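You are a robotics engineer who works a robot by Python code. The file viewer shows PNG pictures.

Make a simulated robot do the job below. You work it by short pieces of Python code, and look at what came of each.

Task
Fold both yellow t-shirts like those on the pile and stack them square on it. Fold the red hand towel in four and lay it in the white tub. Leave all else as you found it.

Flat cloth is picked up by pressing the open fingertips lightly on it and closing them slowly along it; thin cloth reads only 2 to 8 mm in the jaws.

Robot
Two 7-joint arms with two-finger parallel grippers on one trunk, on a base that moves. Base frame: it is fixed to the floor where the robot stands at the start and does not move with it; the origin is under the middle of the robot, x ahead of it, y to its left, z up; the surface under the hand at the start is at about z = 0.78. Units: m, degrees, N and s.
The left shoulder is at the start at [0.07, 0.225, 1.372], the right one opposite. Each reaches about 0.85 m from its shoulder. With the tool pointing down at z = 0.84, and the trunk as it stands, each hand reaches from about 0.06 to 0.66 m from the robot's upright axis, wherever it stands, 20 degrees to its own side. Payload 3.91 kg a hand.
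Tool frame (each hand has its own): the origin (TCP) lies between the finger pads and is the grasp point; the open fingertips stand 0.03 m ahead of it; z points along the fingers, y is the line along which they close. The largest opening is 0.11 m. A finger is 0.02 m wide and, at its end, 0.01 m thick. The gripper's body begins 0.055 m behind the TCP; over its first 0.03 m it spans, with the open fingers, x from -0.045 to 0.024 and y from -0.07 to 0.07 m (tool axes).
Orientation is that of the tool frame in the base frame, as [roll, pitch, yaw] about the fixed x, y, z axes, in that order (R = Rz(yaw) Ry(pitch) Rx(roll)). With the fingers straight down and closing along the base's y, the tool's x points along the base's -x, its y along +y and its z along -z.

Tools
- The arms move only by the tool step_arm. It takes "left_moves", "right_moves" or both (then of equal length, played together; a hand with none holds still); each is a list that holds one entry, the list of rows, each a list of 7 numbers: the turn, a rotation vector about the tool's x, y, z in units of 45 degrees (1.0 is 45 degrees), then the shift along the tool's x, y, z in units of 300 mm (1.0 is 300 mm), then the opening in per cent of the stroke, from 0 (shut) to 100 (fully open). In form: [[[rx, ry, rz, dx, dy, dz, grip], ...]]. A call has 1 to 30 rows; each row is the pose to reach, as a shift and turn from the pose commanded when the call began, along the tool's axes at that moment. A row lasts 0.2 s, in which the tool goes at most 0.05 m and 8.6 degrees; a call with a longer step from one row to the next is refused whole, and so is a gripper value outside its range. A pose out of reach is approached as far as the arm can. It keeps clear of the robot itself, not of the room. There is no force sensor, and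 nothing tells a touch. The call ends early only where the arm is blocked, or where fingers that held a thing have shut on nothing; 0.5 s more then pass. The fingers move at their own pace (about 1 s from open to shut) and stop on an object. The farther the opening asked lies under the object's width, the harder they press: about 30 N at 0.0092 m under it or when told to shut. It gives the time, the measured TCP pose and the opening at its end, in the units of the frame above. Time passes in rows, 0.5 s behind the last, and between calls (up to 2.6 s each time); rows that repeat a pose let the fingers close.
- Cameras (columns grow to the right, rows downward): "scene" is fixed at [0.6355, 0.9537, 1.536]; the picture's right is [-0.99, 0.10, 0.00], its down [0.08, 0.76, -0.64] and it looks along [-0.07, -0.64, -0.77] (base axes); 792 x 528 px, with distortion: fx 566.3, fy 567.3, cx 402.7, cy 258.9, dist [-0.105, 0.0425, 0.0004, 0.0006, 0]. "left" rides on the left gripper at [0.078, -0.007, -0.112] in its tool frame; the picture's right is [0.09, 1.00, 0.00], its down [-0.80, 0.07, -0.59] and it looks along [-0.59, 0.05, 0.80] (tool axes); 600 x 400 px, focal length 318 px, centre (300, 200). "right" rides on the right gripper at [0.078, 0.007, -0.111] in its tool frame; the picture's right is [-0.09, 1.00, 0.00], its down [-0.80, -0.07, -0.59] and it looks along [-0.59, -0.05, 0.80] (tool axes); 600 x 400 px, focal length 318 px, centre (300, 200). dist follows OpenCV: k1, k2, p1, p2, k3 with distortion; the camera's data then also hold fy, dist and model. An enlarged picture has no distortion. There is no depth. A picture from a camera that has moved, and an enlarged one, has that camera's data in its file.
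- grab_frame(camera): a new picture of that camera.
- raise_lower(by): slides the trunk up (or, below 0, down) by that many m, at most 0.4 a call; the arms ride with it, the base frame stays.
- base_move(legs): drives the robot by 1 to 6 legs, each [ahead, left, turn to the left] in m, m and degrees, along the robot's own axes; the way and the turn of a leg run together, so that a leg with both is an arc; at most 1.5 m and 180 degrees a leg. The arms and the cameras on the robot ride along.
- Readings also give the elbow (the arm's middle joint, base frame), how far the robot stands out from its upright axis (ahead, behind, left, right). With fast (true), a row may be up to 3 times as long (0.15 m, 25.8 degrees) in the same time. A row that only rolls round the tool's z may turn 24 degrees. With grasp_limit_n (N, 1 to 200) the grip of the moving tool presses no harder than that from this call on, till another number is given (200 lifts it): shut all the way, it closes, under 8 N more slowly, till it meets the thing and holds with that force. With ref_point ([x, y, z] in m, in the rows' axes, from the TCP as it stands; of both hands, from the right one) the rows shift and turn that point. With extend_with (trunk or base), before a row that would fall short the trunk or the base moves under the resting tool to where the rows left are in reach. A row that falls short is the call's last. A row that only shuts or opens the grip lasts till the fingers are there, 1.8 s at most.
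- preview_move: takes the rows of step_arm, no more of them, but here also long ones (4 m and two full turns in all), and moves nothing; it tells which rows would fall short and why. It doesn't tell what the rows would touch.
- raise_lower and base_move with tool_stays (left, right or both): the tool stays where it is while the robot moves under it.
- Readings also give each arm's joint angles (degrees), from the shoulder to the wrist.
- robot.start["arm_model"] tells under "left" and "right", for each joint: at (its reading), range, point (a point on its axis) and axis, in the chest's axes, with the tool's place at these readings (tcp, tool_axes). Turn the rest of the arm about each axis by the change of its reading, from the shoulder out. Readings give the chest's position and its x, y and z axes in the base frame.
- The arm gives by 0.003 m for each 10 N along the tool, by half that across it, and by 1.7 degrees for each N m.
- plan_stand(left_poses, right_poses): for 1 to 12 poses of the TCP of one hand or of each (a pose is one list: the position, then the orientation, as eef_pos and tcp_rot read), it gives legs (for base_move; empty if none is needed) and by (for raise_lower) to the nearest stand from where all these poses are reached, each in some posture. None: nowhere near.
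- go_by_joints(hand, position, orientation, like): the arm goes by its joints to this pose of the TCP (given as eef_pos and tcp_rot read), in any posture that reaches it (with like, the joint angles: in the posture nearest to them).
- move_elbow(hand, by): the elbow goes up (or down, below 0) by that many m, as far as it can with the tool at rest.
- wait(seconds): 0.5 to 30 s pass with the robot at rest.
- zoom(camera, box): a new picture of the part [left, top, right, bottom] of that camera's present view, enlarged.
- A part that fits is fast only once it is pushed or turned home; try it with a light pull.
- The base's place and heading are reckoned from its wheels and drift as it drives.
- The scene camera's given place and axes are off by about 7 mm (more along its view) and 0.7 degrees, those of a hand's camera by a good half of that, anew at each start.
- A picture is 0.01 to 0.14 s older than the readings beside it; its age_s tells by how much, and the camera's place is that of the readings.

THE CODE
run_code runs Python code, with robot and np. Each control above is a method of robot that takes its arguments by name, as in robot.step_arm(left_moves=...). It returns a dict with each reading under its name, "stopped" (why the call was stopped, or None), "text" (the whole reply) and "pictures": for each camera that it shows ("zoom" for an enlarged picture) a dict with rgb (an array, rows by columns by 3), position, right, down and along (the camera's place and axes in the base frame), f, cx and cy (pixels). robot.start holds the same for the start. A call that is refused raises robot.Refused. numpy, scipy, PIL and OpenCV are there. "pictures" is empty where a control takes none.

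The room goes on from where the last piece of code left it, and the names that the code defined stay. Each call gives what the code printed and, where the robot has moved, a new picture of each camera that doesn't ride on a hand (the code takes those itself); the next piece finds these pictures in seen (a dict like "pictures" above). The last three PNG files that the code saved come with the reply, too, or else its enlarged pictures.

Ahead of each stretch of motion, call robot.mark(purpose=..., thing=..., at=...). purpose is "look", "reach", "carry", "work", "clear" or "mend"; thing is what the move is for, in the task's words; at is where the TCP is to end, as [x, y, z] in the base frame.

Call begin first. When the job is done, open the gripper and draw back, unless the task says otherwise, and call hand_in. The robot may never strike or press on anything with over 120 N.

Request:
begin()

```text
The code runs in /workdir/runs/start0.
t: 0.0
left_eef_pos: [0.3814, 0.4287, 1.0457]
left_tcp_rot: [180.0, 0.0, -180.0]
left_gripper_width: 0.11
left_joint angles: [113.8, 84.2, -127.0, 108.5, -76.6, -2.1, 113.3]
left_elbow: [0.117, 0.522, 1.379]
right_eef_pos: [0.37, 0.064, 0.9407]
right_tcp_rot: [-180.0, -0.1, 180.0]
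right_gripper_width: 0.11
right_joint angles: [5.1, -4.9, -43.7, 95.1, 0.0, -102.0, 43.9]
right_elbow: [0.111, -0.186, 1.076]
trunk travel left (down, up): [-0.867, 0.073]
robot x, y, heading: [0.0017, 0.0012, -0.0]
stands out: [0.43, 0.26, 0.59, 0.28]
chest position: [0.0038, 0.0032, 1.3714]
chest axes: [[1.0, 0.0, -0.0028], [0.0, 1.0, -0.0023], [0.0028, 0.0023, 1.0]]
at 0 s; pictures: scene
```

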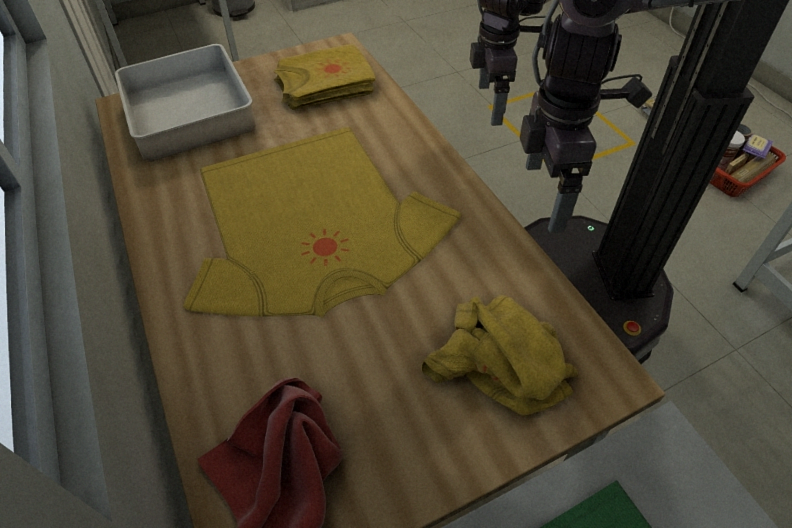

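```python
import numpy as np, cv2
from PIL import Image
print(robot.start.keys())
for k,v in robot.start.items():
    if k not in ('pictures','text'): print(k, v)
print({k:{kk:(vv if kk!='rgb' else vv.shape) for kk,vv in v.items()} for k,v in robot.start['pictures'].items()})
for c in ('left','right'):
    r=robot.grab_frame(camera=c)
    p=r['pictures'][c]
    print(c,{kk:(vv if kk!='rgb' else vv.shape) for kk,vv in p.items()})
    Image.fromarray(p['rgb']).save(f'{c}0.png')
z=robot.zoom(camera='scene',box=[255,25,395,125])
print(z['text'])
Image.fromarray(z['pictures']['zoom']['rgb']).save('pile.png')
```

```text
dict_keys(['stopped', 'text', 't', 'left_eef_pos', 'left_tcp_rot', 'left_gripper_width', 'left_joint angles', 'left_elbow', 'right_eef_pos', 'right_tcp_rot', 'right_gripper_width', 'right_joint angles', 'right_elbow', 'trunk travel left (down, up)', 'robot x, y, heading', 'stands out', 'chest position', 'chest axes', 'pictures', 'arm_model'])
stopped None
t 0.0
left_eef_pos [0.3814, 0.4287, 1.0457]
left_tcp_rot [180.0, 0.0, -180.0]
left_gripper_width 0.11
left_joint angles [113.8, 84.2, -127.0, 108.5, -76.6, -2.1, 113.3]
left_elbow [0.117, 0.522, 1.379]
right_eef_pos [0.37, 0.064, 0.9407]
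right_tcp_rot [-180.0, -0.1, 180.0]
right_gripper_width 0.11
right_joint angles [5.1, -4.9, -43.7, 95.1, 0.0, -102.0, 43.9]
right_elbow [0.111, -0.186, 1.076]
trunk travel left (down, up) [-0.867, 0.073]
robot x, y, heading [0.0017, 0.0012, -0.0]
stands out [0.43, 0.26, 0.59, 0.28]
chest position [0.0038, 0.0032, 1.3714]
chest axes [[1.0, 0.0, -0.0028], [0.0, 1.0, -0.0023], [0.0028, 0.0023, 1.0]]
arm_model {'left': {'at': [113.82, 84.16, -127.0, 108.48, -76.56, -2.07, 113.31], 'range': [[-66.0, 170.0], [-23.0, 147.0], [-147.0, 147.0], [2.0, 144.0], [-84.0, 84.0], [-115.0, 115.0], [-172.0, 172.0]], 'point': [[0.0662, 0.1518, 0.0007], [0.0662, 0.2218, 0.0009], [0.0746, 0.3113, 0.0048], [0.1135, 0.5186, 0.0095], [0.3753, 0.4252, -0.0565], [0.3747, 0.423, -0.1315], [0.3749, 0.4233, -0.1865]], 'axis': [[0.0, -1.0, -0.0023], [-0.4064, -0.0021, 0.9137], [-0.093, -0.9947, -0.0437], [-0.2224, 0.0635, -0.9729], [-0.3959, -0.9178, 0.0306], [-0.9183, 0.396, -0.0032], [-0.0051, -0.0038, 1.0]], 'slides': [False, False, False, False, False, False, False], 'tcp': [0.3756, 0.4238, -0.3215], 'tool_axes': [[-1.0, 0.0002, -0.0051], [0.0002, 1.0, 0.0038], [0.0051, 0.0038, -1.0]]}, 'right': {'at': [5.06, -4.86, -43.75, 95.06, 0.04, -101.95, 43.91], 'range': [[-66.0, 170.0], [-23.0, 147.0], [-147.0, 147.0], [2.0, 144.0], [-84.0, 84.0], [-115.0, 115.0], [-172.0, 172.0]], 'point': [[0.0662, -0.1582, 0.0], [0.0662, -0.2282, -0.0002], [0.0744, -0.2204, -0.0894], [0.1077, -0.1883, -0.2953], [0.3112, 0.008, -0.2542], [0.364, 0.0588, -0.2382], [0.3642, 0.059, -0.2932]], 'axis': [[0.0, -1.0, -0.0023], [-0.9958, 0.0002, -0.091], [0.0907, 0.0871, -0.9921], [0.6942, -0.7198, 0.0003], [0.1533, 0.1475, -0.9771], [0.6937, -0.7203, 0.0001], [0.0043, 0.004, -1.0]], 'slides': [False, False, False, False, False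, False, False], 'tcp': [0.3648, 0.0596, -0.4282], 'tool_axes': [[-1.0, -0.0001, -0.0043], [-0.0002, 1.0, 0.004], [0.0043, 0.004, -1.0]]}}
{'scene': {'position': array([0.6355, 0.9537, 1.536 ]), 'right': array([-0.9948,  0.1017,  0.    ]), 'down': array([ 0.0779,  0.7621, -0.6428]), 'along': array([-0.0654, -0.6395, -0.7661]), 'f': 566.3, 'cx': 402.7, 'cy': 258.9, 'fy': 567.3, 'dist': array([-0.105 ,  0.0425,  0.0004,  0.0006,  0.    ]), 'model': 'radial', 'age_s': 0.106, 'rgb': (528, 792, 3)}, 'right': {'position': array([0.2919, 0.0707, 1.0524]), 'right': array([ 0.0883,  0.9961, -0.0016]), 'down': array([ 0.8015, -0.0701,  0.5939]), 'along': array([ 0.5915, -0.0538, -0.8045]), 'f': 318.4, 'cx': 300.0, 'cy': 200.0, 'age_s': 0.116, 'rgb': (400, 600, 3)}, 'left': {'position': array([0.3032, 0.4221, 1.1573]), 'right': array([-0.0872,  0.9962, -0.0014]), 'down': array([0.8009, 0.0709, 0.5947]), 'along': array([ 0.5925,  0.0507, -0.804 ]), 'f': 318.4, 'cx': 300.0, 'cy': 200.0, 'age_s': 0.1, 'rgb': (400, 600, 3)}}
left {'position': array([0.3032, 0.4221, 1.1573]), 'right': array([-0.0872,  0.9962, -0.0014]), 'down': array([0.8009, 0.0709, 0.5947]), 'along': array([ 0.5925,  0.0507, -0.804 ]), 'f': 318.4, 'cx': 300.0, 'cy': 200.0, 'age_s': 0.1, 'rgb': (400, 600, 3)}
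right {'position': array([0.2919, 0.0707, 1.0524]), 'right': array([ 0.0883,  0.9961, -0.0016]), 'down': array([ 0.8015, -0.0701,  0.5939]), 'along': array([ 0.5915, -0.0538, -0.8045]), 'f': 318.4, 'cx': 300.0, 'cy': 200.0, 'age_s': 0.116, 'rgb': (400, 600, 3)}
5.00 times; it has an f, cx and cy of its own
at 0 s; pictures: left0.png, right0.png, pile.png
```

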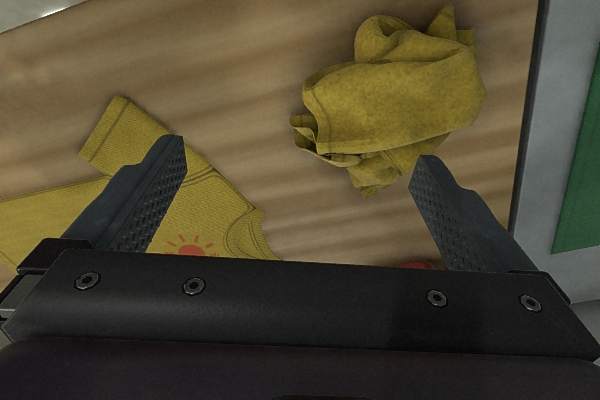

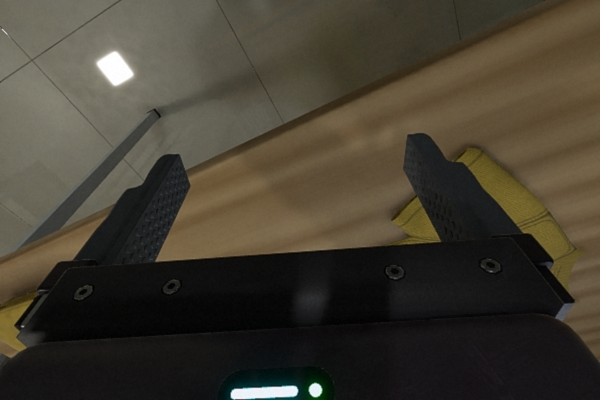

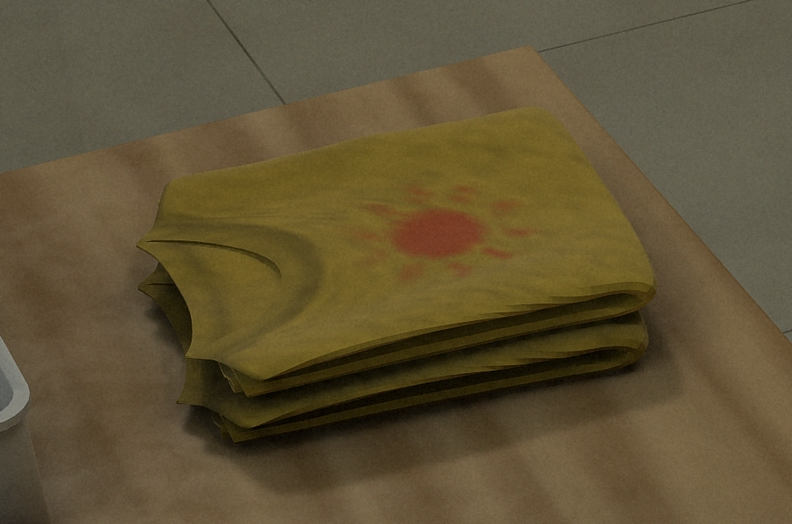

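```python
import numpy as np, cv2
from PIL import Image
from scipy.spatial.transform import Rotation as Rot
TZ=0.78
def proj(p,P):
    P=np.asarray(P,float); d=P-p['position']
    x=d@p['right']; y=d@p['down']; z=d@p['along']
    a=x/z; b=y/z
    if 'dist' in p and p.get('dist') is not None:
        k1,k2,p1,p2,k3=p['dist']; r2=a*a+b*b
        s=1+k1*r2+k2*r2*r2+k3*r2**3
        a,b=a*s+2*p1*a*b+p2*(r2+2*a*a), b*s+p1*(r2+2*b*b)+2*p2*a*b
    u=p['f']*a+p['cx']; v=p.get('fy',p['f'])*b+p['cy']
    u=np.where(z>0,u,-1e4); v=np.where(z>0,v,-1e4)
    return np.stack([u,v],-1)
def ray(p,uv):
    uv=np.asarray(uv,float).reshape(-1,2)
    K=np.array([[p['f'],0,p['cx']],[0,p.get('fy',p['f']),p['cy']],[0,0,1]])
    D=np.asarray(p['dist']) if p.get('dist') is not None else np.zeros(5)
    n=cv2.undistortPoints(uv.reshape(-1,1,2),K,D).reshape(-1,2)
    d=n[:,:1]*p['right']+n[:,1:]*p['down']+p['along']
    return d/np.linalg.norm(d,axis=1,keepdims=True)
def onplane(p,uv,z=None):
    z=TZ if z is None else z
    d=ray(p,uv); t=(z-p['position'][2])/d[:,2]
    return p['position']+d*t[:,None]
def tri(obs):
    A=np.zeros((3,3));b=np.zeros(3)
    for p,uv in obs:
        d=ray(p,uv)[0]; M=np.eye(3)-np.outer(d,d); A+=M;b+=M@p['position']
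    X=np.linalg.solve(A,b)
    return X,[float(np.linalg.norm(np.cross(ray(p,uv)[0],X-p['position']))) for p,uv in obs]
def ortho(p,xr,yr,res=0.001,z=None,grid=0.1,gain=1.3):
    # picture: up=+x, left=+y
    z=TZ if z is None else z
    xs=np.arange(xr[1],xr[0],-res); ys=np.arange(yr[1],yr[0],-res)
    X,Y=np.meshgrid(xs,ys,indexing='ij')
    uv=proj(p,np.stack([X,Y,np.full_like(X,z)],-1)).astype(np.float32)
    im=cv2.remap(p['rgb'],uv[...,0],uv[...,1],cv2.INTER_CUBIC)
    im=np.clip(im.astype(float)*gain,0,255).astype(np.uint8).copy()
    if grid:
        ov=im.copy()
        for x in np.arange(np.ceil(xr[0]/grid)*grid,xr[1],grid):
            r=int(round((xr[1]-x)/res)); cv2.line(ov,(0,r),(im.shape[1],r),(255,255,255),1)
        for y in np.arange(np.ceil(yr[0]/grid)*grid,yr[1],grid):
            c=int(round((yr[1]-y)/res)); cv2.line(ov,(c,0),(c,im.shape[0]),(255,255,255),1)
        im=cv2.addWeighted(ov,0.3,im,0.7,0)
        for x in np.arange(np.ceil(xr[0]/grid)*grid,xr[1],grid):
            r=int(round((xr[1]-x)/res)); cv2.putText(im,f'{x:.2f}',(2,r-2),0,0.4,(0,255,255),1)
        for y in np.arange(np.ceil(yr[0]/grid)*grid,yr[1],grid):
            c=int(round((yr[1]-y)/res)); cv2.putText(im,f'{y:.2f}',(c+2,12),0,0.4,(0,255,255),1)
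    return im
def save(im,n): Image.fromarray(im).save(n)
S0=robot.start['pictures']['scene']
save(ortho(S0,(0.15,1.35),(-0.9,0.95),0.0015),'top.png')
print(onplane(S0,[[96,100],[352,32],[664,394],[425,527],[190,527]]))
for n,b in (('a',[170,110,480,330]),('b',[400,270,610,430])):
    z=robot.zoom(camera='scene',box=b); save(z['pictures']['zoom']['rgb'],n+'.png')
```

```text
[[ 1.25050293 -0.24487807  0.78      ]
 [ 0.62595681 -0.48374095  0.78      ]
 [ 0.21187391  0.6218707   0.78      ]
 [ 0.58797808  0.76602142  0.78      ]
 [ 0.88735228  0.7395405   0.78      ]]
at 0 s; pictures: top.png, a.png, b.png
```

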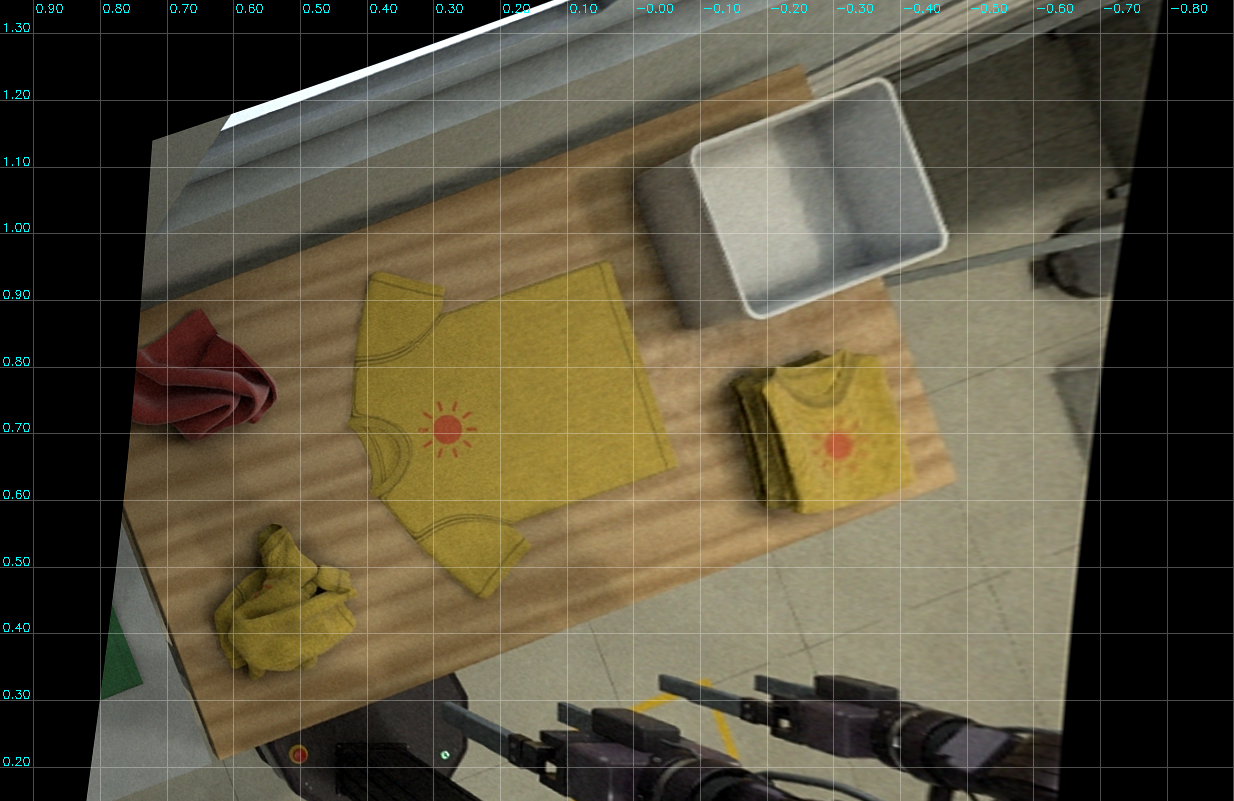

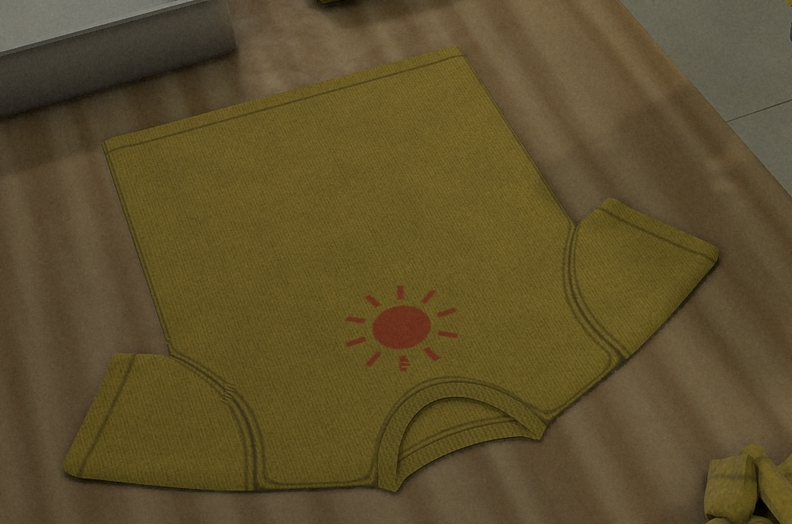

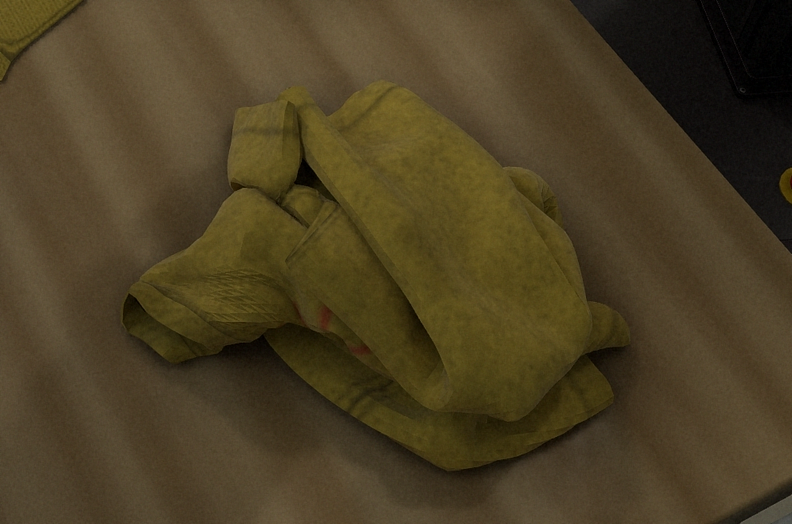

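```python
L0=robot.grab_frame(camera='left')['pictures']['left']; R0=robot.grab_frame(camera='right')['pictures']['right']
def zoom(cam,box,n=None,gain=1.0):
    z=robot.zoom(camera=cam,box=list(box))['pictures']['zoom']
    if n: save(np.clip(z['rgb']*float(gain),0,255).astype(np.uint8),n+'.png')
    return z
zb=zoom('scene',[480,0,792,400],'a',2.0)
zl=zoom('left',[60,80,300,280],'b',1.2)
zp=zoom('scene',[270,45,370,112],'c',2.0)
for z in (zb,zl,zp): print(z['rgb'].shape,z['f'],z['cx'],z['cy'],z.get('dist'))
for uv in ([592,262],[612,298],[655,296],[632,327],[590,228],[527,228],[672,300]):
    d=ray(S0,uv)[0]
    print(uv,[np.round(onplane(S0,uv,z)[0],3) for z in (0.2,0.25,0.3)])
```

```text
(524, 792, 3) 704.3 252.5 340.2 None
(400, 600, 3) 636.7 540.0 240.0 None
(524, 792, 3) 4223.9 1024.3 1625.9 None
[592, 262] [array([-0.061, -0.09 ,  0.2  ]), array([-0.035, -0.05 ,  0.25 ]), array([-0.009, -0.011,  0.3  ])]
[612, 298] [array([-0.077,  0.051,  0.2  ]), array([-0.051,  0.084,  0.25 ]), array([-0.024,  0.118,  0.3  ])]
[655, 296] [array([-0.21 ,  0.058,  0.2  ]), array([-0.179,  0.091,  0.25 ]), array([-0.147,  0.125,  0.3  ])]
[632, 327] [array([-0.101,  0.156,  0.2  ]), array([-0.074,  0.185,  0.25 ]), array([-0.046,  0.215,  0.3  ])]
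[590, 228] [array([-0.1 , -0.23,  0.2 ]), array([-0.073, -0.186,  0.25 ]), array([-0.045, -0.142,  0.3  ])]
[527, 228] [array([ 0.107, -0.251,  0.2  ]), array([ 0.127, -0.205,  0.25 ]), array([ 0.147, -0.16 ,  0.3  ])]
[672, 300] [array([-0.257,  0.077,  0.2  ]), array([-0.223,  0.11 ,  0.25 ]), array([-0.19 ,  0.143,  0.3  ])]
at 0 s; pictures: a.png, b.png, c.png
```

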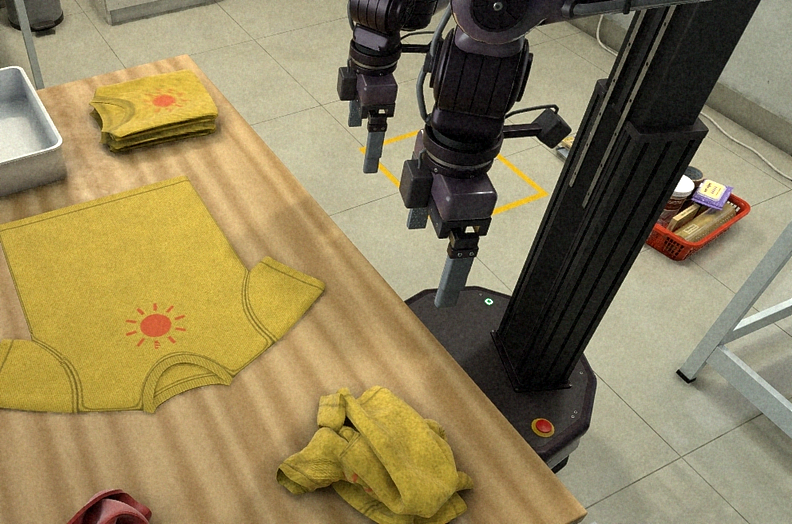

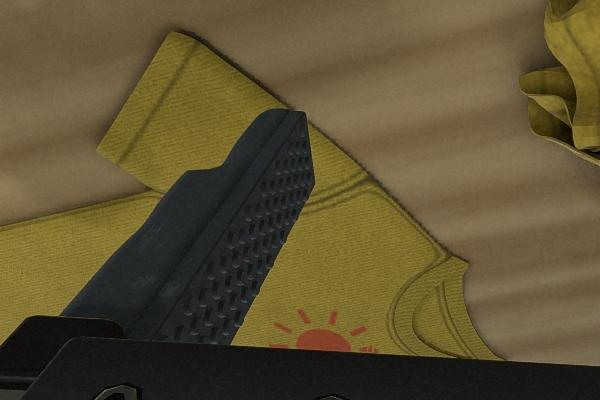

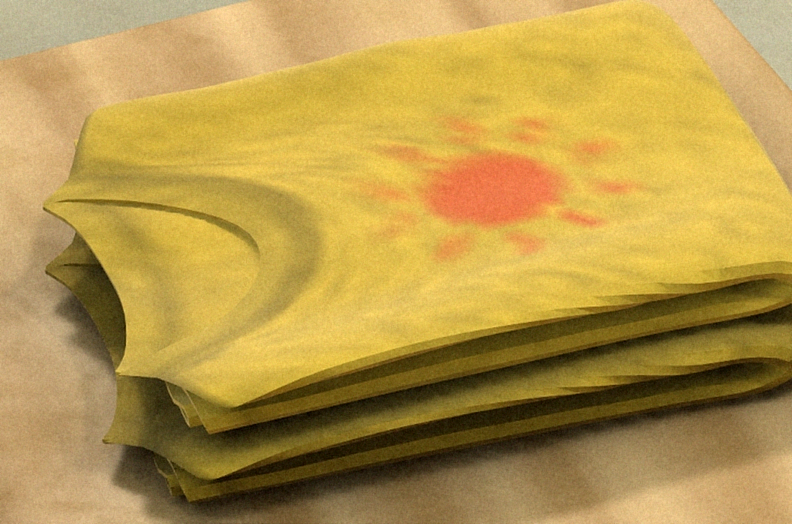

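```python
za=zoom('scene',[170,110,480,330])
# matched points: sleeve top corner, sleeve lower corner, collar tip, sun centre
for a,b in (((718,255),(175,31)),((607,198),(97,150)),((543,438),(468,262)),((401,327),(323,345)),((625,356),(367,172))):
    print(tri([(za,a),(zl,b)]), onplane(za,a)[0].round(4), onplane(zl,b)[0].round(4))
TH=np.radians(20.5)
U=np.array([np.cos(TH),np.sin(TH),0]); V=np.array([-np.sin(TH),np.cos(TH),0]); Z=np.array([0,0,1.])
RT=np.stack([U,V,Z],1)
def toT(P): return np.asarray(P)@RT
def toB(T): return np.asarray(T)@RT.T
def camT(p):
    q=dict(p)
    for k in ('position','right','down','along'): q[k]=toT(p[k])
    return q
names=dict(hem_far=(103,141),hem_near=(460,46),pit_far=(169,353),pit_near=(574,222),sl_far_lo=(115,353),sl_far_up=(64,470),sl_near_lo=(607,198),sl_near_up=(718,255),sh_far=(255,490),sh_near=(625,356),col_far=(397,491),col_near=(543,438),sun=(401,327))
for k,v in names.items(): print(k,toT(onplane(za,v)[0]).round(3))
print('table',toT(onplane(S0,[[96,100],[352,32],[664,394],[425,527],[190,527]])).round(3))
print('floor things',toT(onplane(S0,[[740,288],[720,195],[655,115],[540,527],[618,482]],0)).round(3))
print('leg',toT(onplane(R0,[[157,113]],0)).round(3))
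save(ortho(camT(S0),(0.3,1.2),(-0.8,0.6),0.00125),'top.png')
```

```text
(array([0.45041044, 0.21136173, 0.76468374]), [0.0030678042493995426, 0.0030678042493994485]) [0.4531 0.2298 0.78  ] [0.4466 0.2166 0.78  ]
(array([0.53375868, 0.14462285, 0.77454427]), [0.00344118749410163, 0.003441187494101627]) [0.5338 0.1552 0.78  ] [0.5329 0.1446 0.78  ]
(array([0.60741939, 0.39391161, 0.77808894]), [0.0008545377542657831, 0.0008545377542658333]) [0.607  0.3962 0.78  ] [0.6067 0.3934 0.78  ]
(array([0.70725146, 0.27501979, 0.77703161]), [0.0024650631715646574, 0.002465063171564577]) [0.706  0.2808 0.78  ] [0.7066 0.2739 0.78  ]
(array([0.53877917, 0.3209552 , 0.772716  ]), [0.0002718833988491535, 0.0002718833988492833]) [0.5398 0.3267 0.78  ] [0.5341 0.3231 0.78  ]
hem_far [ 0.913 -0.299  0.78 ]
hem_near [ 0.584 -0.285  0.78 ]
pit_far [ 0.925 -0.037  0.78 ]
pit_near [ 0.591 -0.028  0.78 ]
sl_far_lo [ 0.961 -0.055  0.78 ]
sl_far_up [1.018 0.035 0.78 ]
sl_near_lo [ 0.554 -0.042  0.78 ]
sl_near_up [0.505 0.057 0.78 ]
sh_far [0.904 0.111 0.78 ]
sh_near [0.62  0.117 0.78 ]
col_far [0.817 0.155 0.78 ]
col_near [0.707 0.159 0.78 ]
sun [0.76  0.016 0.78 ]
table [[ 1.086 -0.667  0.78 ]
 [ 0.417 -0.672  0.78 ]
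 [ 0.416  0.508  0.78 ]
 [ 0.819  0.512  0.78 ]
 [ 1.09   0.382  0.78 ]]
floor things [[-0.643  0.159  0.   ]
 [-0.943 -0.217  0.   ]
 [-1.08  -0.746  0.   ]
 [ 0.44   0.482  0.   ]
 [ 0.184  0.484  0.   ]]
leg [[ 0.454 -0.655  0.   ]]
at 0 s; pictures: top.png
```

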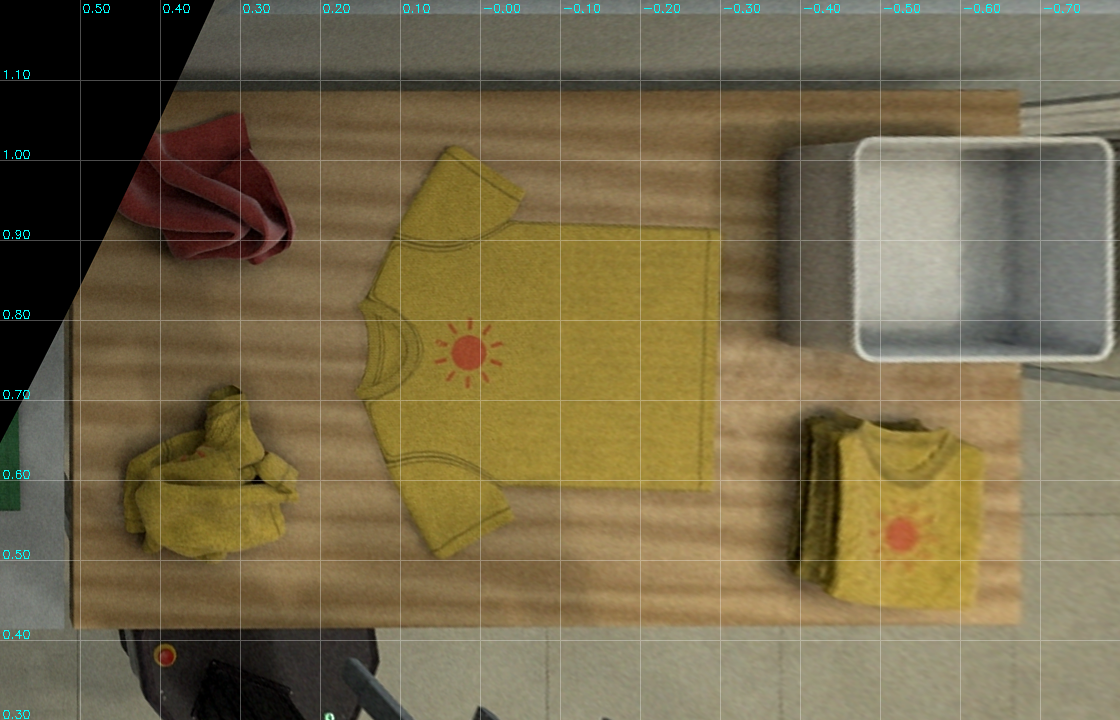

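```python
from scipy.optimize import least_squares
from scipy.spatial.transform import Slerp
AM=robot.start['arm_model']
def fk(h,q):
    m=AM[h]; R=np.eye(3); t=np.zeros(3); pts=[]
    for i in range(7):
        a=np.array(m['axis'][i]); a=a/np.linalg.norm(a); p=np.array(m['point'][i])
        pts.append(R@p+t)
        Ri=Rot.from_rotvec(a*np.radians(q[i]-m['at'][i])).as_matrix()
        t=R@(p-Ri@p)+t; R=R@Ri
    return R@np.array(m['tcp'])+t, R@np.array(m['tool_axes']).T, np.array(pts)
def Rz(d): return Rot.from_euler('z',d,degrees=True).as_matrix()
RD=np.diag([-1.,1,-1])
def ori(psi,lean=0,toward=0):
    # psi: heading (table axes) the hand camera looks to; fingers lean by `lean` deg toward heading `toward`
    ax=np.array([np.sin(np.radians(toward)),-np.cos(np.radians(toward)),0])
    return Rot.from_rotvec(ax*np.radians(lean)).as_matrix()@Rz(psi)@RD
def ik(h,P,R,stand,q0,w=0.0003):
    # stand=(u,v,heading,chest z) in table axes
    Rc=Rz(stand[2]); p=Rc.T@(np.array(P)-np.array([stand[0],stand[1],stand[3]])); Rt=Rc.T@R
    rg=np.array(AM[h]['range']); lo=rg[:,0]+3; hi=rg[:,1]-3
    q0=np.clip(q0,lo+.1,hi-.1)
    def f(q):
        a,b,_=fk(h,q); return np.r_[(a-p)*10,Rot.from_matrix(b@Rt.T).as_rotvec()*2,(q-q0)*w]
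    s=least_squares(f,q0,bounds=(lo,hi),x_scale=30)
    a,b,pts=fk(h,s.x)
    return s.x,np.linalg.norm(a-p),np.degrees(Rot.from_matrix(b@Rt.T).magnitude()),pts@Rc.T+np.array([stand[0],stand[1],stand[3]])
print(ori(0,30,0)[:,2])
QL=np.array(robot.start['left_joint angles']); QR=np.array(robot.start['right_joint angles'])
np.set_printoptions(precision=3,suppress=True,linewidth=200)
vc=-0.075
seqL=[((0.61,0.10,0.81),ori(27)),((0.65,0.0,1.25),ori(0)),((0.92,vc+0.15,1.2),ori(-75,40,0)),((0.49,vc+0.15,0.82),ori(-75,40,0)),((0.55,vc+0.25,0.81),ori(-60)),((0.55,vc-0.08,0.82),ori(-60)),((0.55,vc-0.25,0.81),ori(-60)),((0.55,vc+0.08,0.82),ori(-60))]
seqR=[((0.915,0.095,0.81),ori(149)),((0.9,-0.1,1.25),ori(130)),((0.92,vc-0.15,1.2),ori(75,40,0)),((0.49,vc-0.15,0.82),ori(75,40,0)),((0.88,vc+0.16,0.81),ori(90)),((0.88,vc,0.82),ori(90)),((0.88,vc-0.16,0.81),ori(90)),((0.88,vc,0.82),ori(90))]
for stand in ((0.29,-0.08,30,1.29),(0.29,-0.08,30,1.37)):
    print(stand)
    for h,seq,q in (('left',seqL,QL),('right',seqR,QR)):
        for P,R in seq:
            q,e,a,pts=ik(h,P,R,stand,q); print(h,np.round(P,2),q.round(0),round(e,3),round(a,1),pts[3].round(2))
save(ortho(camT(R0),(-0.2,1.2),(-1.0,0.6),0.002,z=0.0),'a.png')
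```

```text
[ 0.5        0.        -0.8660254]
(0.29, -0.08, 30, 1.29)
left [0.61 0.1  0.81] [  72.   10. -112.   88.  -65.  -16.  165.] 0.0 0.0 [0.46 0.32 1.19]
left [0.65 0.   1.25] [137.  -5. -96.  88. -81.  47. 154.] 0.0 0.0 [0.44 0.21 1.51]
left [0.92 0.08 1.2 ] [ 130.  -16. -131.   66.  -32.   19.   85.] 0.0 0.0 [0.48 0.17 1.46]
left [0.49 0.08 0.82] [  76.   -2. -144.  120.  -49.  -76.  103.] 0.009 4.6 [0.5  0.27 1.2 ]
left [0.55 0.18 0.81] [  88.   19. -133.  104.  -47.  -11.   82.] 0.0 0.0 [0.45 0.36 1.27]
left [ 0.55 -0.16  0.82] [ 46. -20. -99.  73. -81. -41.  92.] 0.004 2.6 [0.47 0.14 1.1 ]
left [ 0.55 -0.32  0.81] [  2. -20. -86.  70.  -3. -79.  -0.] 0.045 11.9 [0.31 0.05 1.02]
left [0.55 0.01 0.82] [ -6.   4. -50. 103. -13. -96. -27.] 0.0 0.0 [0.22 0.14 0.99]
right [0.92 0.1  0.81] [ 51.   2. -15.  26. -41. -71. -71.] 0.0 0.0 [ 0.68 -0.13  1.12]
right [ 0.9  -0.1   1.25] [  98.   17.   17.    5.  -61. -112.  -55.] 0.158 2.2 [ 0.75 -0.18  1.35]
right [ 0.92 -0.22  1.2 ] [  98.   32.   16.    5.  -81. -112.    3.] 0.158 32.4 [ 0.76 -0.26  1.34]
right [ 0.49 -0.22  0.82] [  40.   39. -139.  125.  -35. -112.  116.] 0.0 0.1 [ 0.68 -0.33  1.1 ]
right [0.88 0.08 0.81] [  76.    7. -120.   38.  -59.   15.   69.] 0.0 0.0 [ 0.72 -0.12  1.21]
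right [ 0.88 -0.08  0.82] [  83.   39. -122.   74.  -54.    4.   68.] 0.0 0.0 [ 0.76 -0.27  1.25]
right [ 0.88 -0.24  0.81] [  85.   61. -128.   82.  -48.    3.   53.] 0.0 0.0 [ 0.73 -0.38  1.26]
right [ 0.88 -0.08  0.82] [  83.   39. -121.   74.  -54.    4.   68.] 0.0 0.0 [ 0.76 -0.28  1.25]
(0.29, -0.08, 30, 1.37)
left [0.61 0.1  0.81] [  62.    7. -114.   74.  -57.  -19.  154.] 0.0 0.0 [0.46 0.29 1.22]
left [0.65 0.   1.25] [123.  -4. -94.  94. -81.  32. 159.] 0.0 0.0 [0.47 0.23 1.53]
left [0.92 0.08 1.2 ] [ 121.  -17. -133.   67.  -30.   10.   84.] 0.0 0.0 [0.5  0.18 1.51]
left [0.49 0.08 0.82] [  49.   25. -144.  103.   47.  -55.   -6.] 0.0 0.0 [0.35 0.34 1.18]
left [0.55 0.18 0.81] [  67.   22. -121.   88.  -49.  -20.   65.] 0.0 0.0 [0.41 0.36 1.25]
left [ 0.55 -0.16  0.82] [ 32. -20. -94.  56. -67. -54.  67.] 0.0 0.0 [0.42 0.11 1.14]
left [ 0.55 -0.32  0.81] [  3. -20. -87.  59.  -3. -66.   1.] 0.053 13.0 [0.31 0.05 1.1 ]
left [0.55 0.01 0.82] [ -1.   5. -52.  89. -21. -83. -17.] 0.0 0.0 [0.23 0.16 1.07]
right [0.92 0.1  0.81] [  52.   -5.   -5.    7.   -1.  -58. -111.] 0.01 2.1 [ 0.66 -0.09  1.2 ]
right [ 0.9  -0.1   1.25] [  89.    6.  -20.    5.   66. -112. -169.] 0.144 5.7 [ 0.73 -0.12  1.38]
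right [ 0.92 -0.22  1.2 ] [  88.   20.  -18.    5.   81. -106. -144.] 0.145 39.4 [ 0.76 -0.19  1.38]
right [ 0.49 -0.22  0.82] [  38.  -20.  144.  104.  -16.  -92. -169.] 0.103 33.8 [ 0.56 -0.08  1.14]
right [0.88 0.08 0.81] [  61.   -7.  123.    7.   50.   27. -169.] 0.007 1.9 [ 0.67 -0.1   1.22]
right [ 0.88 -0.08  0.82] [  47.  -20.   65.   50.   66.  -34. -164.] 0.0 0.1 [ 0.61 -0.06  1.18]
right [ 0.88 -0.24  0.81] [  32.   -8.   54.   60.   65.  -56. -169.] 0.0 0.0 [ 0.6  -0.14  1.12]
right [ 0.88 -0.08  0.82] [  40.  -18.   49.   50.   67.  -45. -155.] 0.0 0.0 [ 0.59 -0.08  1.16]
at 0 s; pictures: a.png
```

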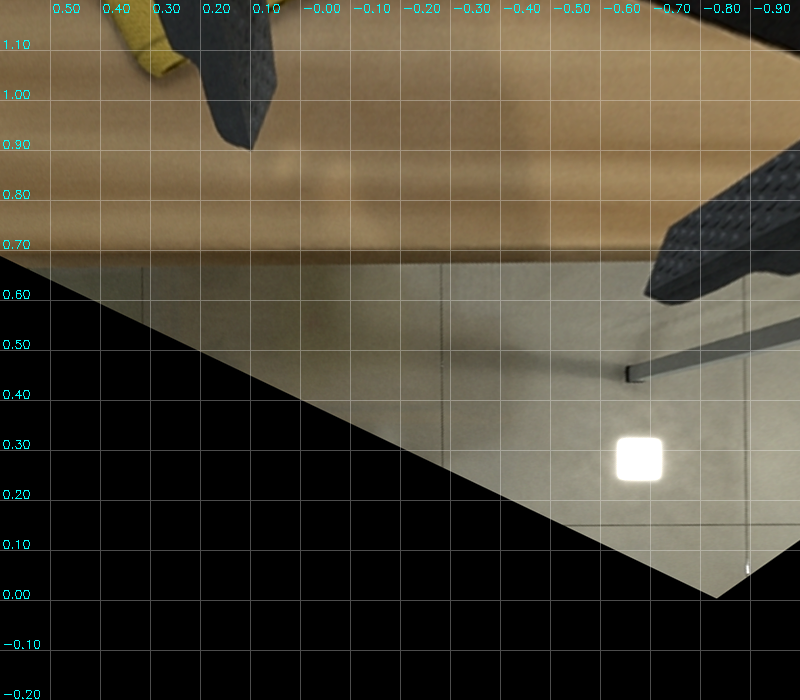

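```python
def show(stand,seqL,seqR,ql=None,qr=None):
    print(stand)
    for h,seq,q in (('left',seqL,QL if ql is None else ql),('right',seqR,QR if qr is None else qr)):
        for P,R in seq:
            q,e,a,pts=ik(h,P,R,stand,q); print(' ',h,np.round(P,2),q.round(0),round(e,3),round(a,1),pts[3].round(2))
seqL=[((0.53,0.03,0.81),ori(20)),((0.52,0.03,1.05),ori(10,10)),((0.48,0.03,1.33),ori(0,20)),((0.68,0.03,1.15),ori(0,30)),((0.88,0.03,0.98),ori(0,35)),((0.66,0.03,0.82),ori(20,10))]
seqR=[((0.596,-0.25,0.81),ori(0)),((0.54,-0.25,1.0),ori(0,10)),((0.48,-0.25,1.26),ori(0,20)),((0.67,-0.25,1.08),ori(0,30)),((0.85,-0.25,0.91),ori(0,35)),((0.74,-0.25,0.82),ori(0,10))]
for st in ((0.17,-0.11,0,1.37),(0.2,-0.11,0,1.37),(0.17,-0.11,0,1.30)):
    show(st,seqL,seqR)
```

```text
(0.17, -0.11, 0, 1.37)
  left [0.53 0.03 0.81] [  64.   32. -115.   90.  -50.  -22.  165.] 0.0 0.0 [0.47 0.25 1.25]
  left [0.52 0.03 1.05] [ 71.  54. -85. 130. -81. -23. 169.] 0.012 6.2 [0.42 0.34 1.31]
  left [0.48 0.03 1.33] [ 157.   52. -105.  138.  -81.   41.  169.] 0.024 8.9 [0.32 0.33 1.56]
  left [0.68 0.03 1.15] [ 123.   35. -127.  118.  -57.  -13.  168.] 0.0 0.0 [0.45 0.27 1.5 ]
  left [0.88 0.03 0.98] [  91.   11. -137.   58.  -30.   -6.  148.] 0.0 0.0 [0.53 0.16 1.36]
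  left [0.66 0.03 0.82] [  76.   19. -131.   74.  -38.  -10.  169.] 0.0 0.0 [0.51 0.2  1.29]
  right [ 0.6  -0.25  0.81] [ -0.   2. -13.  82. -13. -82.  26.] 0.0 0.0 [ 0.26 -0.34  1.07]
  right [ 0.54 -0.25  1.  ] [ -14.    3.  -14.  126.  -13. -102.   27.] 0.0 0.0 [ 0.18 -0.35  1.07]
  right [ 0.48 -0.25  1.26] [   5.    7.  -24.  141.   -0. -112.   25.] 0.127 12.5 [ 0.28 -0.37  1.07]
  right [ 0.67 -0.25  1.08] [  5.   9. -19. 119.  -1. -93.  21.] 0.0 0.0 [ 0.28 -0.38  1.08]
  right [ 0.85 -0.25  0.91] [ 28.   2. -20.  59.  -0. -52.  20.] 0.0 0.0 [ 0.4  -0.34  1.12]
  right [ 0.74 -0.25  0.82] [ 22.  -1. -14.  56.  -6. -68.  19.] 0.0 0.0 [ 0.37 -0.33  1.1 ]
(0.2, -0.11, 0, 1.37)
  left [0.53 0.03 0.81] [  62.   34. -116.   95.  -49.  -26.  167.] 0.0 0.0 [0.49 0.26 1.24]
  left [0.52 0.03 1.05] [ 65.  58. -81. 136. -81. -26. 169.] 0.015 7.8 [0.43 0.35 1.3 ]
  left [0.48 0.03 1.33] [ 162.   53. -105.  141.  -81.   47.  169.] 0.033 10.7 [0.33 0.34 1.56]
  left [0.68 0.03 1.15] [ 114.   42. -114.  123.  -68.  -18.  169.] 0.0 0.0 [0.48 0.3  1.46]
  left [0.88 0.03 0.98] [  90.   19. -127.   67.  -34.  -15.  143.] 0.0 0.0 [0.56 0.19 1.36]
  left [0.66 0.03 0.82] [  73.   24. -126.   81.  -40.  -17.  167.] 0.0 0.0 [0.53 0.22 1.28]
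  right [ 0.6  -0.25  0.81] [ -5.   3. -14.  88. -13. -82.  27.] 0.0 0.0 [ 0.26 -0.35  1.07]
  right [ 0.54 -0.25  1.  ] [ -20.    6.  -16.  131.  -13. -101.   29.] 0.0 0.0 [ 0.18 -0.37  1.08]
  right [ 0.48 -0.25  1.26] [   4.    9.  -27.  141.    0. -112.   28.] 0.152 10.7 [ 0.3  -0.37  1.07]
  right [ 0.67 -0.25  1.08] [  1.  12. -20. 125.  -1. -94.  24.] 0.0 0.0 [ 0.29 -0.39  1.07]
  right [ 0.85 -0.25  0.91] [ 22.   5. -22.  68.  -0. -55.  22.] 0.0 0.0 [ 0.4  -0.36  1.1 ]
  right [ 0.74 -0.25  0.82] [ 16.   1. -15.  65.  -6. -71.  21.] 0.0 0.0 [ 0.37 -0.34  1.09]
(0.17, -0.11, 0, 1.3)
  left [0.53 0.03 0.81] [  64.   39. -103.  101.  -64.  -25.  169.] 0.0 0.0 [0.46 0.28 1.19]
  left [0.52 0.03 1.05] [ 90.  58. -89. 134. -81.  -6. 169.] 0.02 9.9 [0.41 0.35 1.3 ]
  left [0.48 0.03 1.33] [ 167.   45. -107.  130.  -81.   49.  169.] 0.012 5.9 [0.29 0.31 1.52]
  left [0.68 0.03 1.15] [ 134.   35. -125.  119.  -61.   -2.  169.] 0.0 0.0 [0.43 0.27 1.47]
  left [0.88 0.03 0.98] [ 101.   14. -136.   66.  -34.   -4.  151.] 0.0 0.0 [0.53 0.17 1.34]
  left [0.66 0.03 0.82] [  82.   27. -123.   86.  -48.  -13.  169.] 0.0 0.0 [0.51 0.23 1.25]
  right [ 0.6  -0.25  0.81] [ -2.  -0. -11.  95. -10. -93.  21.] 0.0 0.0 [ 0.25 -0.33  1.  ]
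  right [ 0.54 -0.25  1.  ] [  -9.    6.  -18.  134.   -0. -112.   20.] 0.004 1.9 [ 0.21 -0.37  1.  ]
  right [ 0.48 -0.25  1.26] [  14.    3.  -22.  141.    0. -112.   22.] 0.152 22.4 [ 0.33 -0.34  1.01]
  right [ 0.67 -0.25  1.08] [  13.    5.  -17.  123.   -1. -105.   19.] 0.0 0.0 [ 0.32 -0.36  1.01]
  right [ 0.85 -0.25  0.91] [ 28.   3. -18.  70.  -0. -63.  18.] 0.0 0.0 [ 0.39 -0.34  1.04]
  right [ 0.74 -0.25  0.82] [ 19.  -1. -12.  71.  -4. -81.  16.] 0.0 0.0 [ 0.36 -0.33  1.02]
at 0 s; pictures: none, as the robot has not moved
```

```python
from scipy.interpolate import PchipInterpolator, CubicSpline
ST={'last':robot.start,'corr':np.zeros(3),'cmd':{},'grip':{'left':0.11,'right':0.11}}
def Rc(): return Rz(ST['corr'][2])
def O2W(P): return toT(P)@Rc().T+np.array([ST['corr'][0],ST['corr'][1],0])
def W2O(P): return toB((np.asarray(P,float)-np.array([ST['corr'][0],ST['corr'][1],0]))@Rc())
def RO2W(R): return Rc()@RT.T@R
def RW2O(R): return RT@Rc().T@R
def measO(h,r=None):
    r=ST['last'] if r is None else r
    return np.array(r[h+'_eef_pos'],float),Rot.from_euler('xyz',r[h+'_tcp_rot'],degrees=True).as_matrix()
def meas(h):
    P,R=measO(h); return O2W(P),RO2W(R)
def cmd(h):
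    P,R=ST['cmd'].get(h) or measO(h); return O2W(P),RO2W(R)
def stand():
    x,y,a=ST['last']['robot x, y, heading']; P=O2W([x,y,0])
    return (P[0],P[1],a-20.5+ST['corr'][2],ST['last']['chest position'][2])
def report(r):
    if r.get('stopped'): print('STOPPED',r['stopped'])
    for h in ('left','right'):
        P,R=meas(h); C,RC=cmd(h)
        print(h,'tcp',P.round(4),'err mm',((P-C)*1000).round(1),'deg %.1f'%np.degrees(Rot.from_matrix(R@RC.T).magnitude()),'w',r[h+'_gripper_width'],'q',r[h+'_joint angles'],'elb',O2W(r[h+'_elbow']).round(2))
    print('stand',np.round(stand(),3),'t',r['t'])
def upd(r,reset=False):
    ST['last']=r
    if reset or r.get('stopped'): ST['cmd']={}
def legto(u,v,hd):
    s=stand(); th=hd-s[2]; d=Rz(-s[2]-th/2)@np.array([u-s[0],v-s[1],0]); k=np.sinc(np.radians(th)/2/np.pi)
    return [float(d[0]/k),float(d[1]/k),float(th)]
def drive(u,v,hd,**kw):
    r=robot.base_move(legs=[legto(u,v,hd)],**kw); upd(r,True); report(r); return r
def trunk(by,**kw):
    r=robot.raise_lower(by=float(by),**kw); upd(r,True); report(r); return r
def mark(purpose,thing,P): robot.mark(purpose=purpose,thing=thing,at=[float(x) for x in W2O(P)])
def plan(keys,step=0.035,astep=6.5,ease=True,n=None):
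    # keys: {hand:[(P,R,width),...]} same length; one flowing path through them
    K={h:[(*cmd(h),ST['grip'][h])]+[(np.array(p,float),R,g) for p,R,g in ks] for h,ks in keys.items()}
    m=len(next(iter(K.values())))
    d=[max(max(np.linalg.norm(k[i+1][0]-k[i][0])/step,np.degrees(Rot.from_matrix(k[i+1][1]@k[i][1].T).magnitude())/astep,0.05) for k in K.values()) for i in range(m-1)]
    s=np.r_[0,np.cumsum(d)]
    N=n or max(2,int(np.ceil(s[-1]*(1.2 if ease else 1)))+(1 if ease else 0))
    while True:
        t=np.arange(1,N+1)/N
        if ease:
            a=0.17; t=np.where(t<a,t*t/(2*a),np.where(t>1-a,(1-a)-(1-t)**2/(2*a),t-a/2))/(1-a)
        ss=np.clip(t*s[-1],0,s[-1]); out={}; ok=True
        for h,k in K.items():
            P=PchipInterpolator(s,np.array([x[0] for x in k]))(ss)
            Rs=Slerp(s,Rot.from_matrix([x[1] for x in k]))(ss).as_matrix()
            g=np.interp(ss,s,[x[2] for x in k]); out[h]=list(zip(P,Rs,g))
            pp=[k[0]]+out[h]
            for a_,b_ in zip(pp,pp[1:]):
                if np.linalg.norm(a_[0]-b_[0])>0.0485 or np.degrees(Rot.from_matrix(a_[1]@b_[1].T).magnitude())>8.3: ok=False
        if ok: return out
        N+=1
def torows(h,seq):
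    P0,R0=cmd(h)
    return [[*(Rot.from_matrix(R0.T@R).as_rotvec(degrees=True)/45).tolist(),*(R0.T@(np.array(P)-P0)/0.3).tolist(),float(np.clip(g/0.11*100,0,100))] for P,R,g in seq]
def preview(tr):
    n=len(next(iter(tr.values()))); idx=list(range(n)) if n<=30 else np.linspace(0,n-1,30).round().astype(int)
    r=robot.preview_move(**{h+'_moves':[torows(h,[s[i] for i in idx])] for h,s in tr.items()}); print(n,'rows:',r['text']); return r
def run(tr,quiet=False,**kw):
    n=len(next(iter(tr.values()))); k=int(np.ceil(n/30)); cuts=np.linspace(0,n,k+1).round().astype(int)
    for a,b in zip(cuts,cuts[1:]):
        r=robot.step_arm(**{h+'_moves':[torows(h,s[a:b])] for h,s in tr.items()},**kw)
        for h,s in tr.items():
            ST['cmd'][h]=(W2O(s[b-1][0]),RW2O(s[b-1][1])); ST['grip'][h]=s[b-1][2]
        upd(r)
        if r.get('stopped'): print(r['text']); break
    if not quiet: report(r)
    return r
def camW(p,cam):
    q=dict(p)
    if cam=='scene': return camT(p)
    q['position']=O2W(p['position'])
    for k in ('right','down','along'): q[k]=Rc()@toT(p[k])
    return q
def grab(cam,n=None,gain=1.0):
    p=camW(robot.grab_frame(camera=cam)['pictures'][cam],cam)
    if n: save(np.clip(p['rgb']*float(gain),0,255).astype(np.uint8),n+'.png')
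    return p
def zoomW(cam,box,n=None,gain=1.0): return camW(zoom(cam,box,n,gain),cam)
seqL=[((0.75,0.2,0.95),ori(-50)),((0.848,0.125,0.81),ori(-90)),((0.93,0.125,1.17),ori(-90,45)),((0.7,0.125,0.97),ori(-90,40)),((0.55,0.125,0.81),ori(-90,30))]
seqR=[((0.75,-0.2,0.9),ori(50)),((0.836,-0.28,0.81),ori(90)),((0.93,-0.28,1.17),ori(90,45)),((0.7,-0.28,0.97),ori(90,40)),((0.55,-0.28,0.81),ori(90,30))]
show((0.24,-0.08,0,1.37),seqL,seqR); show((0.24,-0.08,0,1.32),seqL,seqR)
print(legto(0.24,-0.08,0))
```

```text
(0.24, -0.08, 0, 1.37)
  left [0.75 0.2  0.95] [  93.   41. -127.   82.  -56.    7.   83.] 0.0 0.0 [0.54 0.32 1.37]
  left [0.85 0.12 0.81] [  62.   -1. -144.   11.  -40.   37.   45.] 0.006 1.9 [0.56 0.12 1.22]
  left [0.93 0.12 1.17] [ 117.   33. -133.   88.  -37.  -13.   55.] 0.0 0.0 [0.54 0.29 1.48]
  left [0.7  0.12 0.97] [  98.   48. -144.  119.  -16.  -49.   46.] 0.0 0.0 [0.52 0.36 1.38]
  left [0.55 0.12 0.81] [  63.   44. -144.  108.   15.  -54.   23.] 0.0 0.0 [0.5  0.34 1.26]
  right [ 0.75 -0.2   0.9 ] [ 16.  -4.  -6.  77. -33. -94. -10.] 0.0 0.0 [ 0.41 -0.28  1.09]
  right [ 0.84 -0.28  0.81] [ 43.   4. -13.  25. -26. -64. -59.] 0.0 0.0 [ 0.52 -0.32  1.16]
  right [ 0.93 -0.28  1.17] [ 35.   8.  -6.  89. -30. -76. -53.] 0.0 0.0 [ 0.49 -0.35  1.14]
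  right [ 0.7  -0.28  0.97] [-13.  32. -20. 119.  -2. -60. -51.] 0.0 0.0 [ 0.27 -0.46  1.11]
  right [ 0.55 -0.28  0.81] [-29.  35. -33. 108.  17. -42. -57.] 0.0 0.0 [ 0.2  -0.47  1.14]
(0.24, -0.08, 0, 1.32)
  left [0.75 0.2  0.95] [  99.   44. -125.   87.  -62.    8.   83.] 0.0 0.0 [0.53 0.34 1.35]
  left [0.85 0.12 0.81] [  76.    5. -144.   32.  -41.   33.   50.] 0.0 0.0 [0.59 0.16 1.23]
  left [0.93 0.12 1.17] [ 124.   32. -135.   89.  -39.   -8.   57.] 0.0 0.0 [0.53 0.29 1.46]
  left [0.7  0.12 0.97] [ 108.   49. -144.  125.  -27.  -47.   54.] 0.0 0.0 [0.51 0.36 1.37]
  left [0.55 0.12 0.81] [  69.   51. -144.  118.   13.  -56.   20.] 0.0 0.0 [0.48 0.37 1.24]
  right [ 0.75 -0.2   0.9 ] [  16.   -7.   -4.   84.  -28. -102.  -16.] 0.0 0.0 [ 0.41 -0.27  1.04]
  right [ 0.84 -0.28  0.81] [ 37.   4.  -7.  42. -35. -76. -53.] 0.0 0.0 [ 0.5  -0.33  1.09]
  right [ 0.93 -0.28  1.17] [ 40.   5.  -1.  89. -38. -83. -50.] 0.0 0.0 [ 0.52 -0.33  1.11]
  right [ 0.7  -0.28  0.97] [-12.  30. -13. 125. -18. -67. -41.] 0.0 0.0 [ 0.27 -0.46  1.06]
  right [ 0.55 -0.28  0.81] [-31.  40. -31. 118.  17. -49. -55.] 0.0 0.0 [ 0.2  -0.49  1.11]
[0.24984940993503948, -0.03709268491144639, 20.5]
at 0 s; pictures: none, as the robot has not moved
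```

```python
mark('reach','flat yellow t-shirt',(0.63,-0.016,0.89))
r=drive(0.26,-0.08,0)
print(r['text'])
r=trunk(-0.05)
L=grab('left','left0'); R=grab('right','right0'); S=grab('scene')
save(np.hstack([ortho(L,(0.35,1.15),(-0.2,0.6),0.00125),ortho(S,(0.35,1.15),(-0.2,0.6),0.00125)]),'top.png')
```

```text
left tcp [0.634 0.347 1.047] err mm [0. 0. 0.] deg 0.0 w 0.11 q [113.9, 84.3, -127.0, 108.5, -76.6, -2.0, 113.2] elb [0.37 0.44 1.38]
right tcp [ 0.622 -0.018  0.941] err mm [0. 0. 0.] deg 0.0 w 0.11 q [5.0, -4.8, -43.8, 95.2, 0.1, -102.1, 44.0] elb [ 0.36 -0.27  1.08]
stand [ 0.253 -0.081 -0.2    1.371] t 2.4
t: 2.4
left_eef_pos: [0.472, 0.5473, 1.0466]
left_tcp_rot: [-179.9, 0.1, -159.6]
left_gripper_width: 0.11
left_joint angles: [113.9, 84.3, -127.0, 108.5, -76.6, -2.0, 113.2]
left_elbow: [0.193, 0.543, 1.379]
right_eef_pos: [0.5883, 0.2011, 0.9414]
right_tcp_rot: [-179.9, 0.0, -159.6]
right_gripper_width: 0.11
right_joint angles: [5.0, -4.8, -43.8, 95.2, 0.1, -102.1, 44.0]
right_elbow: [0.434, -0.123, 1.076]
trunk travel left (down, up): [-0.867, 0.073]
robot x, y, heading: [0.2654, 0.0125, 20.3]
stands out: [0.43, 0.26, 0.59, 0.28]
chest position: [0.2662, 0.0167, 1.3714]
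chest axes: [[0.9373, 0.3484, -0.0011], [-0.3484, 0.9373, -0.0023], [0.0003, 0.0026, 1.0]]
left tcp [0.636 0.347 0.997] err mm [0. 0. 0.] deg 0.0 w 0.11 q [113.1, 84.2, -126.1, 108.3, -76.8, -2.0, 113.1] elb [0.37 0.44 1.33]
right tcp [ 0.623 -0.018  0.891] err mm [0. 0. 0.] deg 0.0 w 0.11 q [5.0, -4.7, -43.9, 95.2, 0.6, -102.0, 43.6] elb [ 0.36 -0.27  1.03]
stand [ 0.253 -0.081 -0.2    1.322] t 3.6
at 4 s; pictures: scene, left0.png, right0.png, top.png
```

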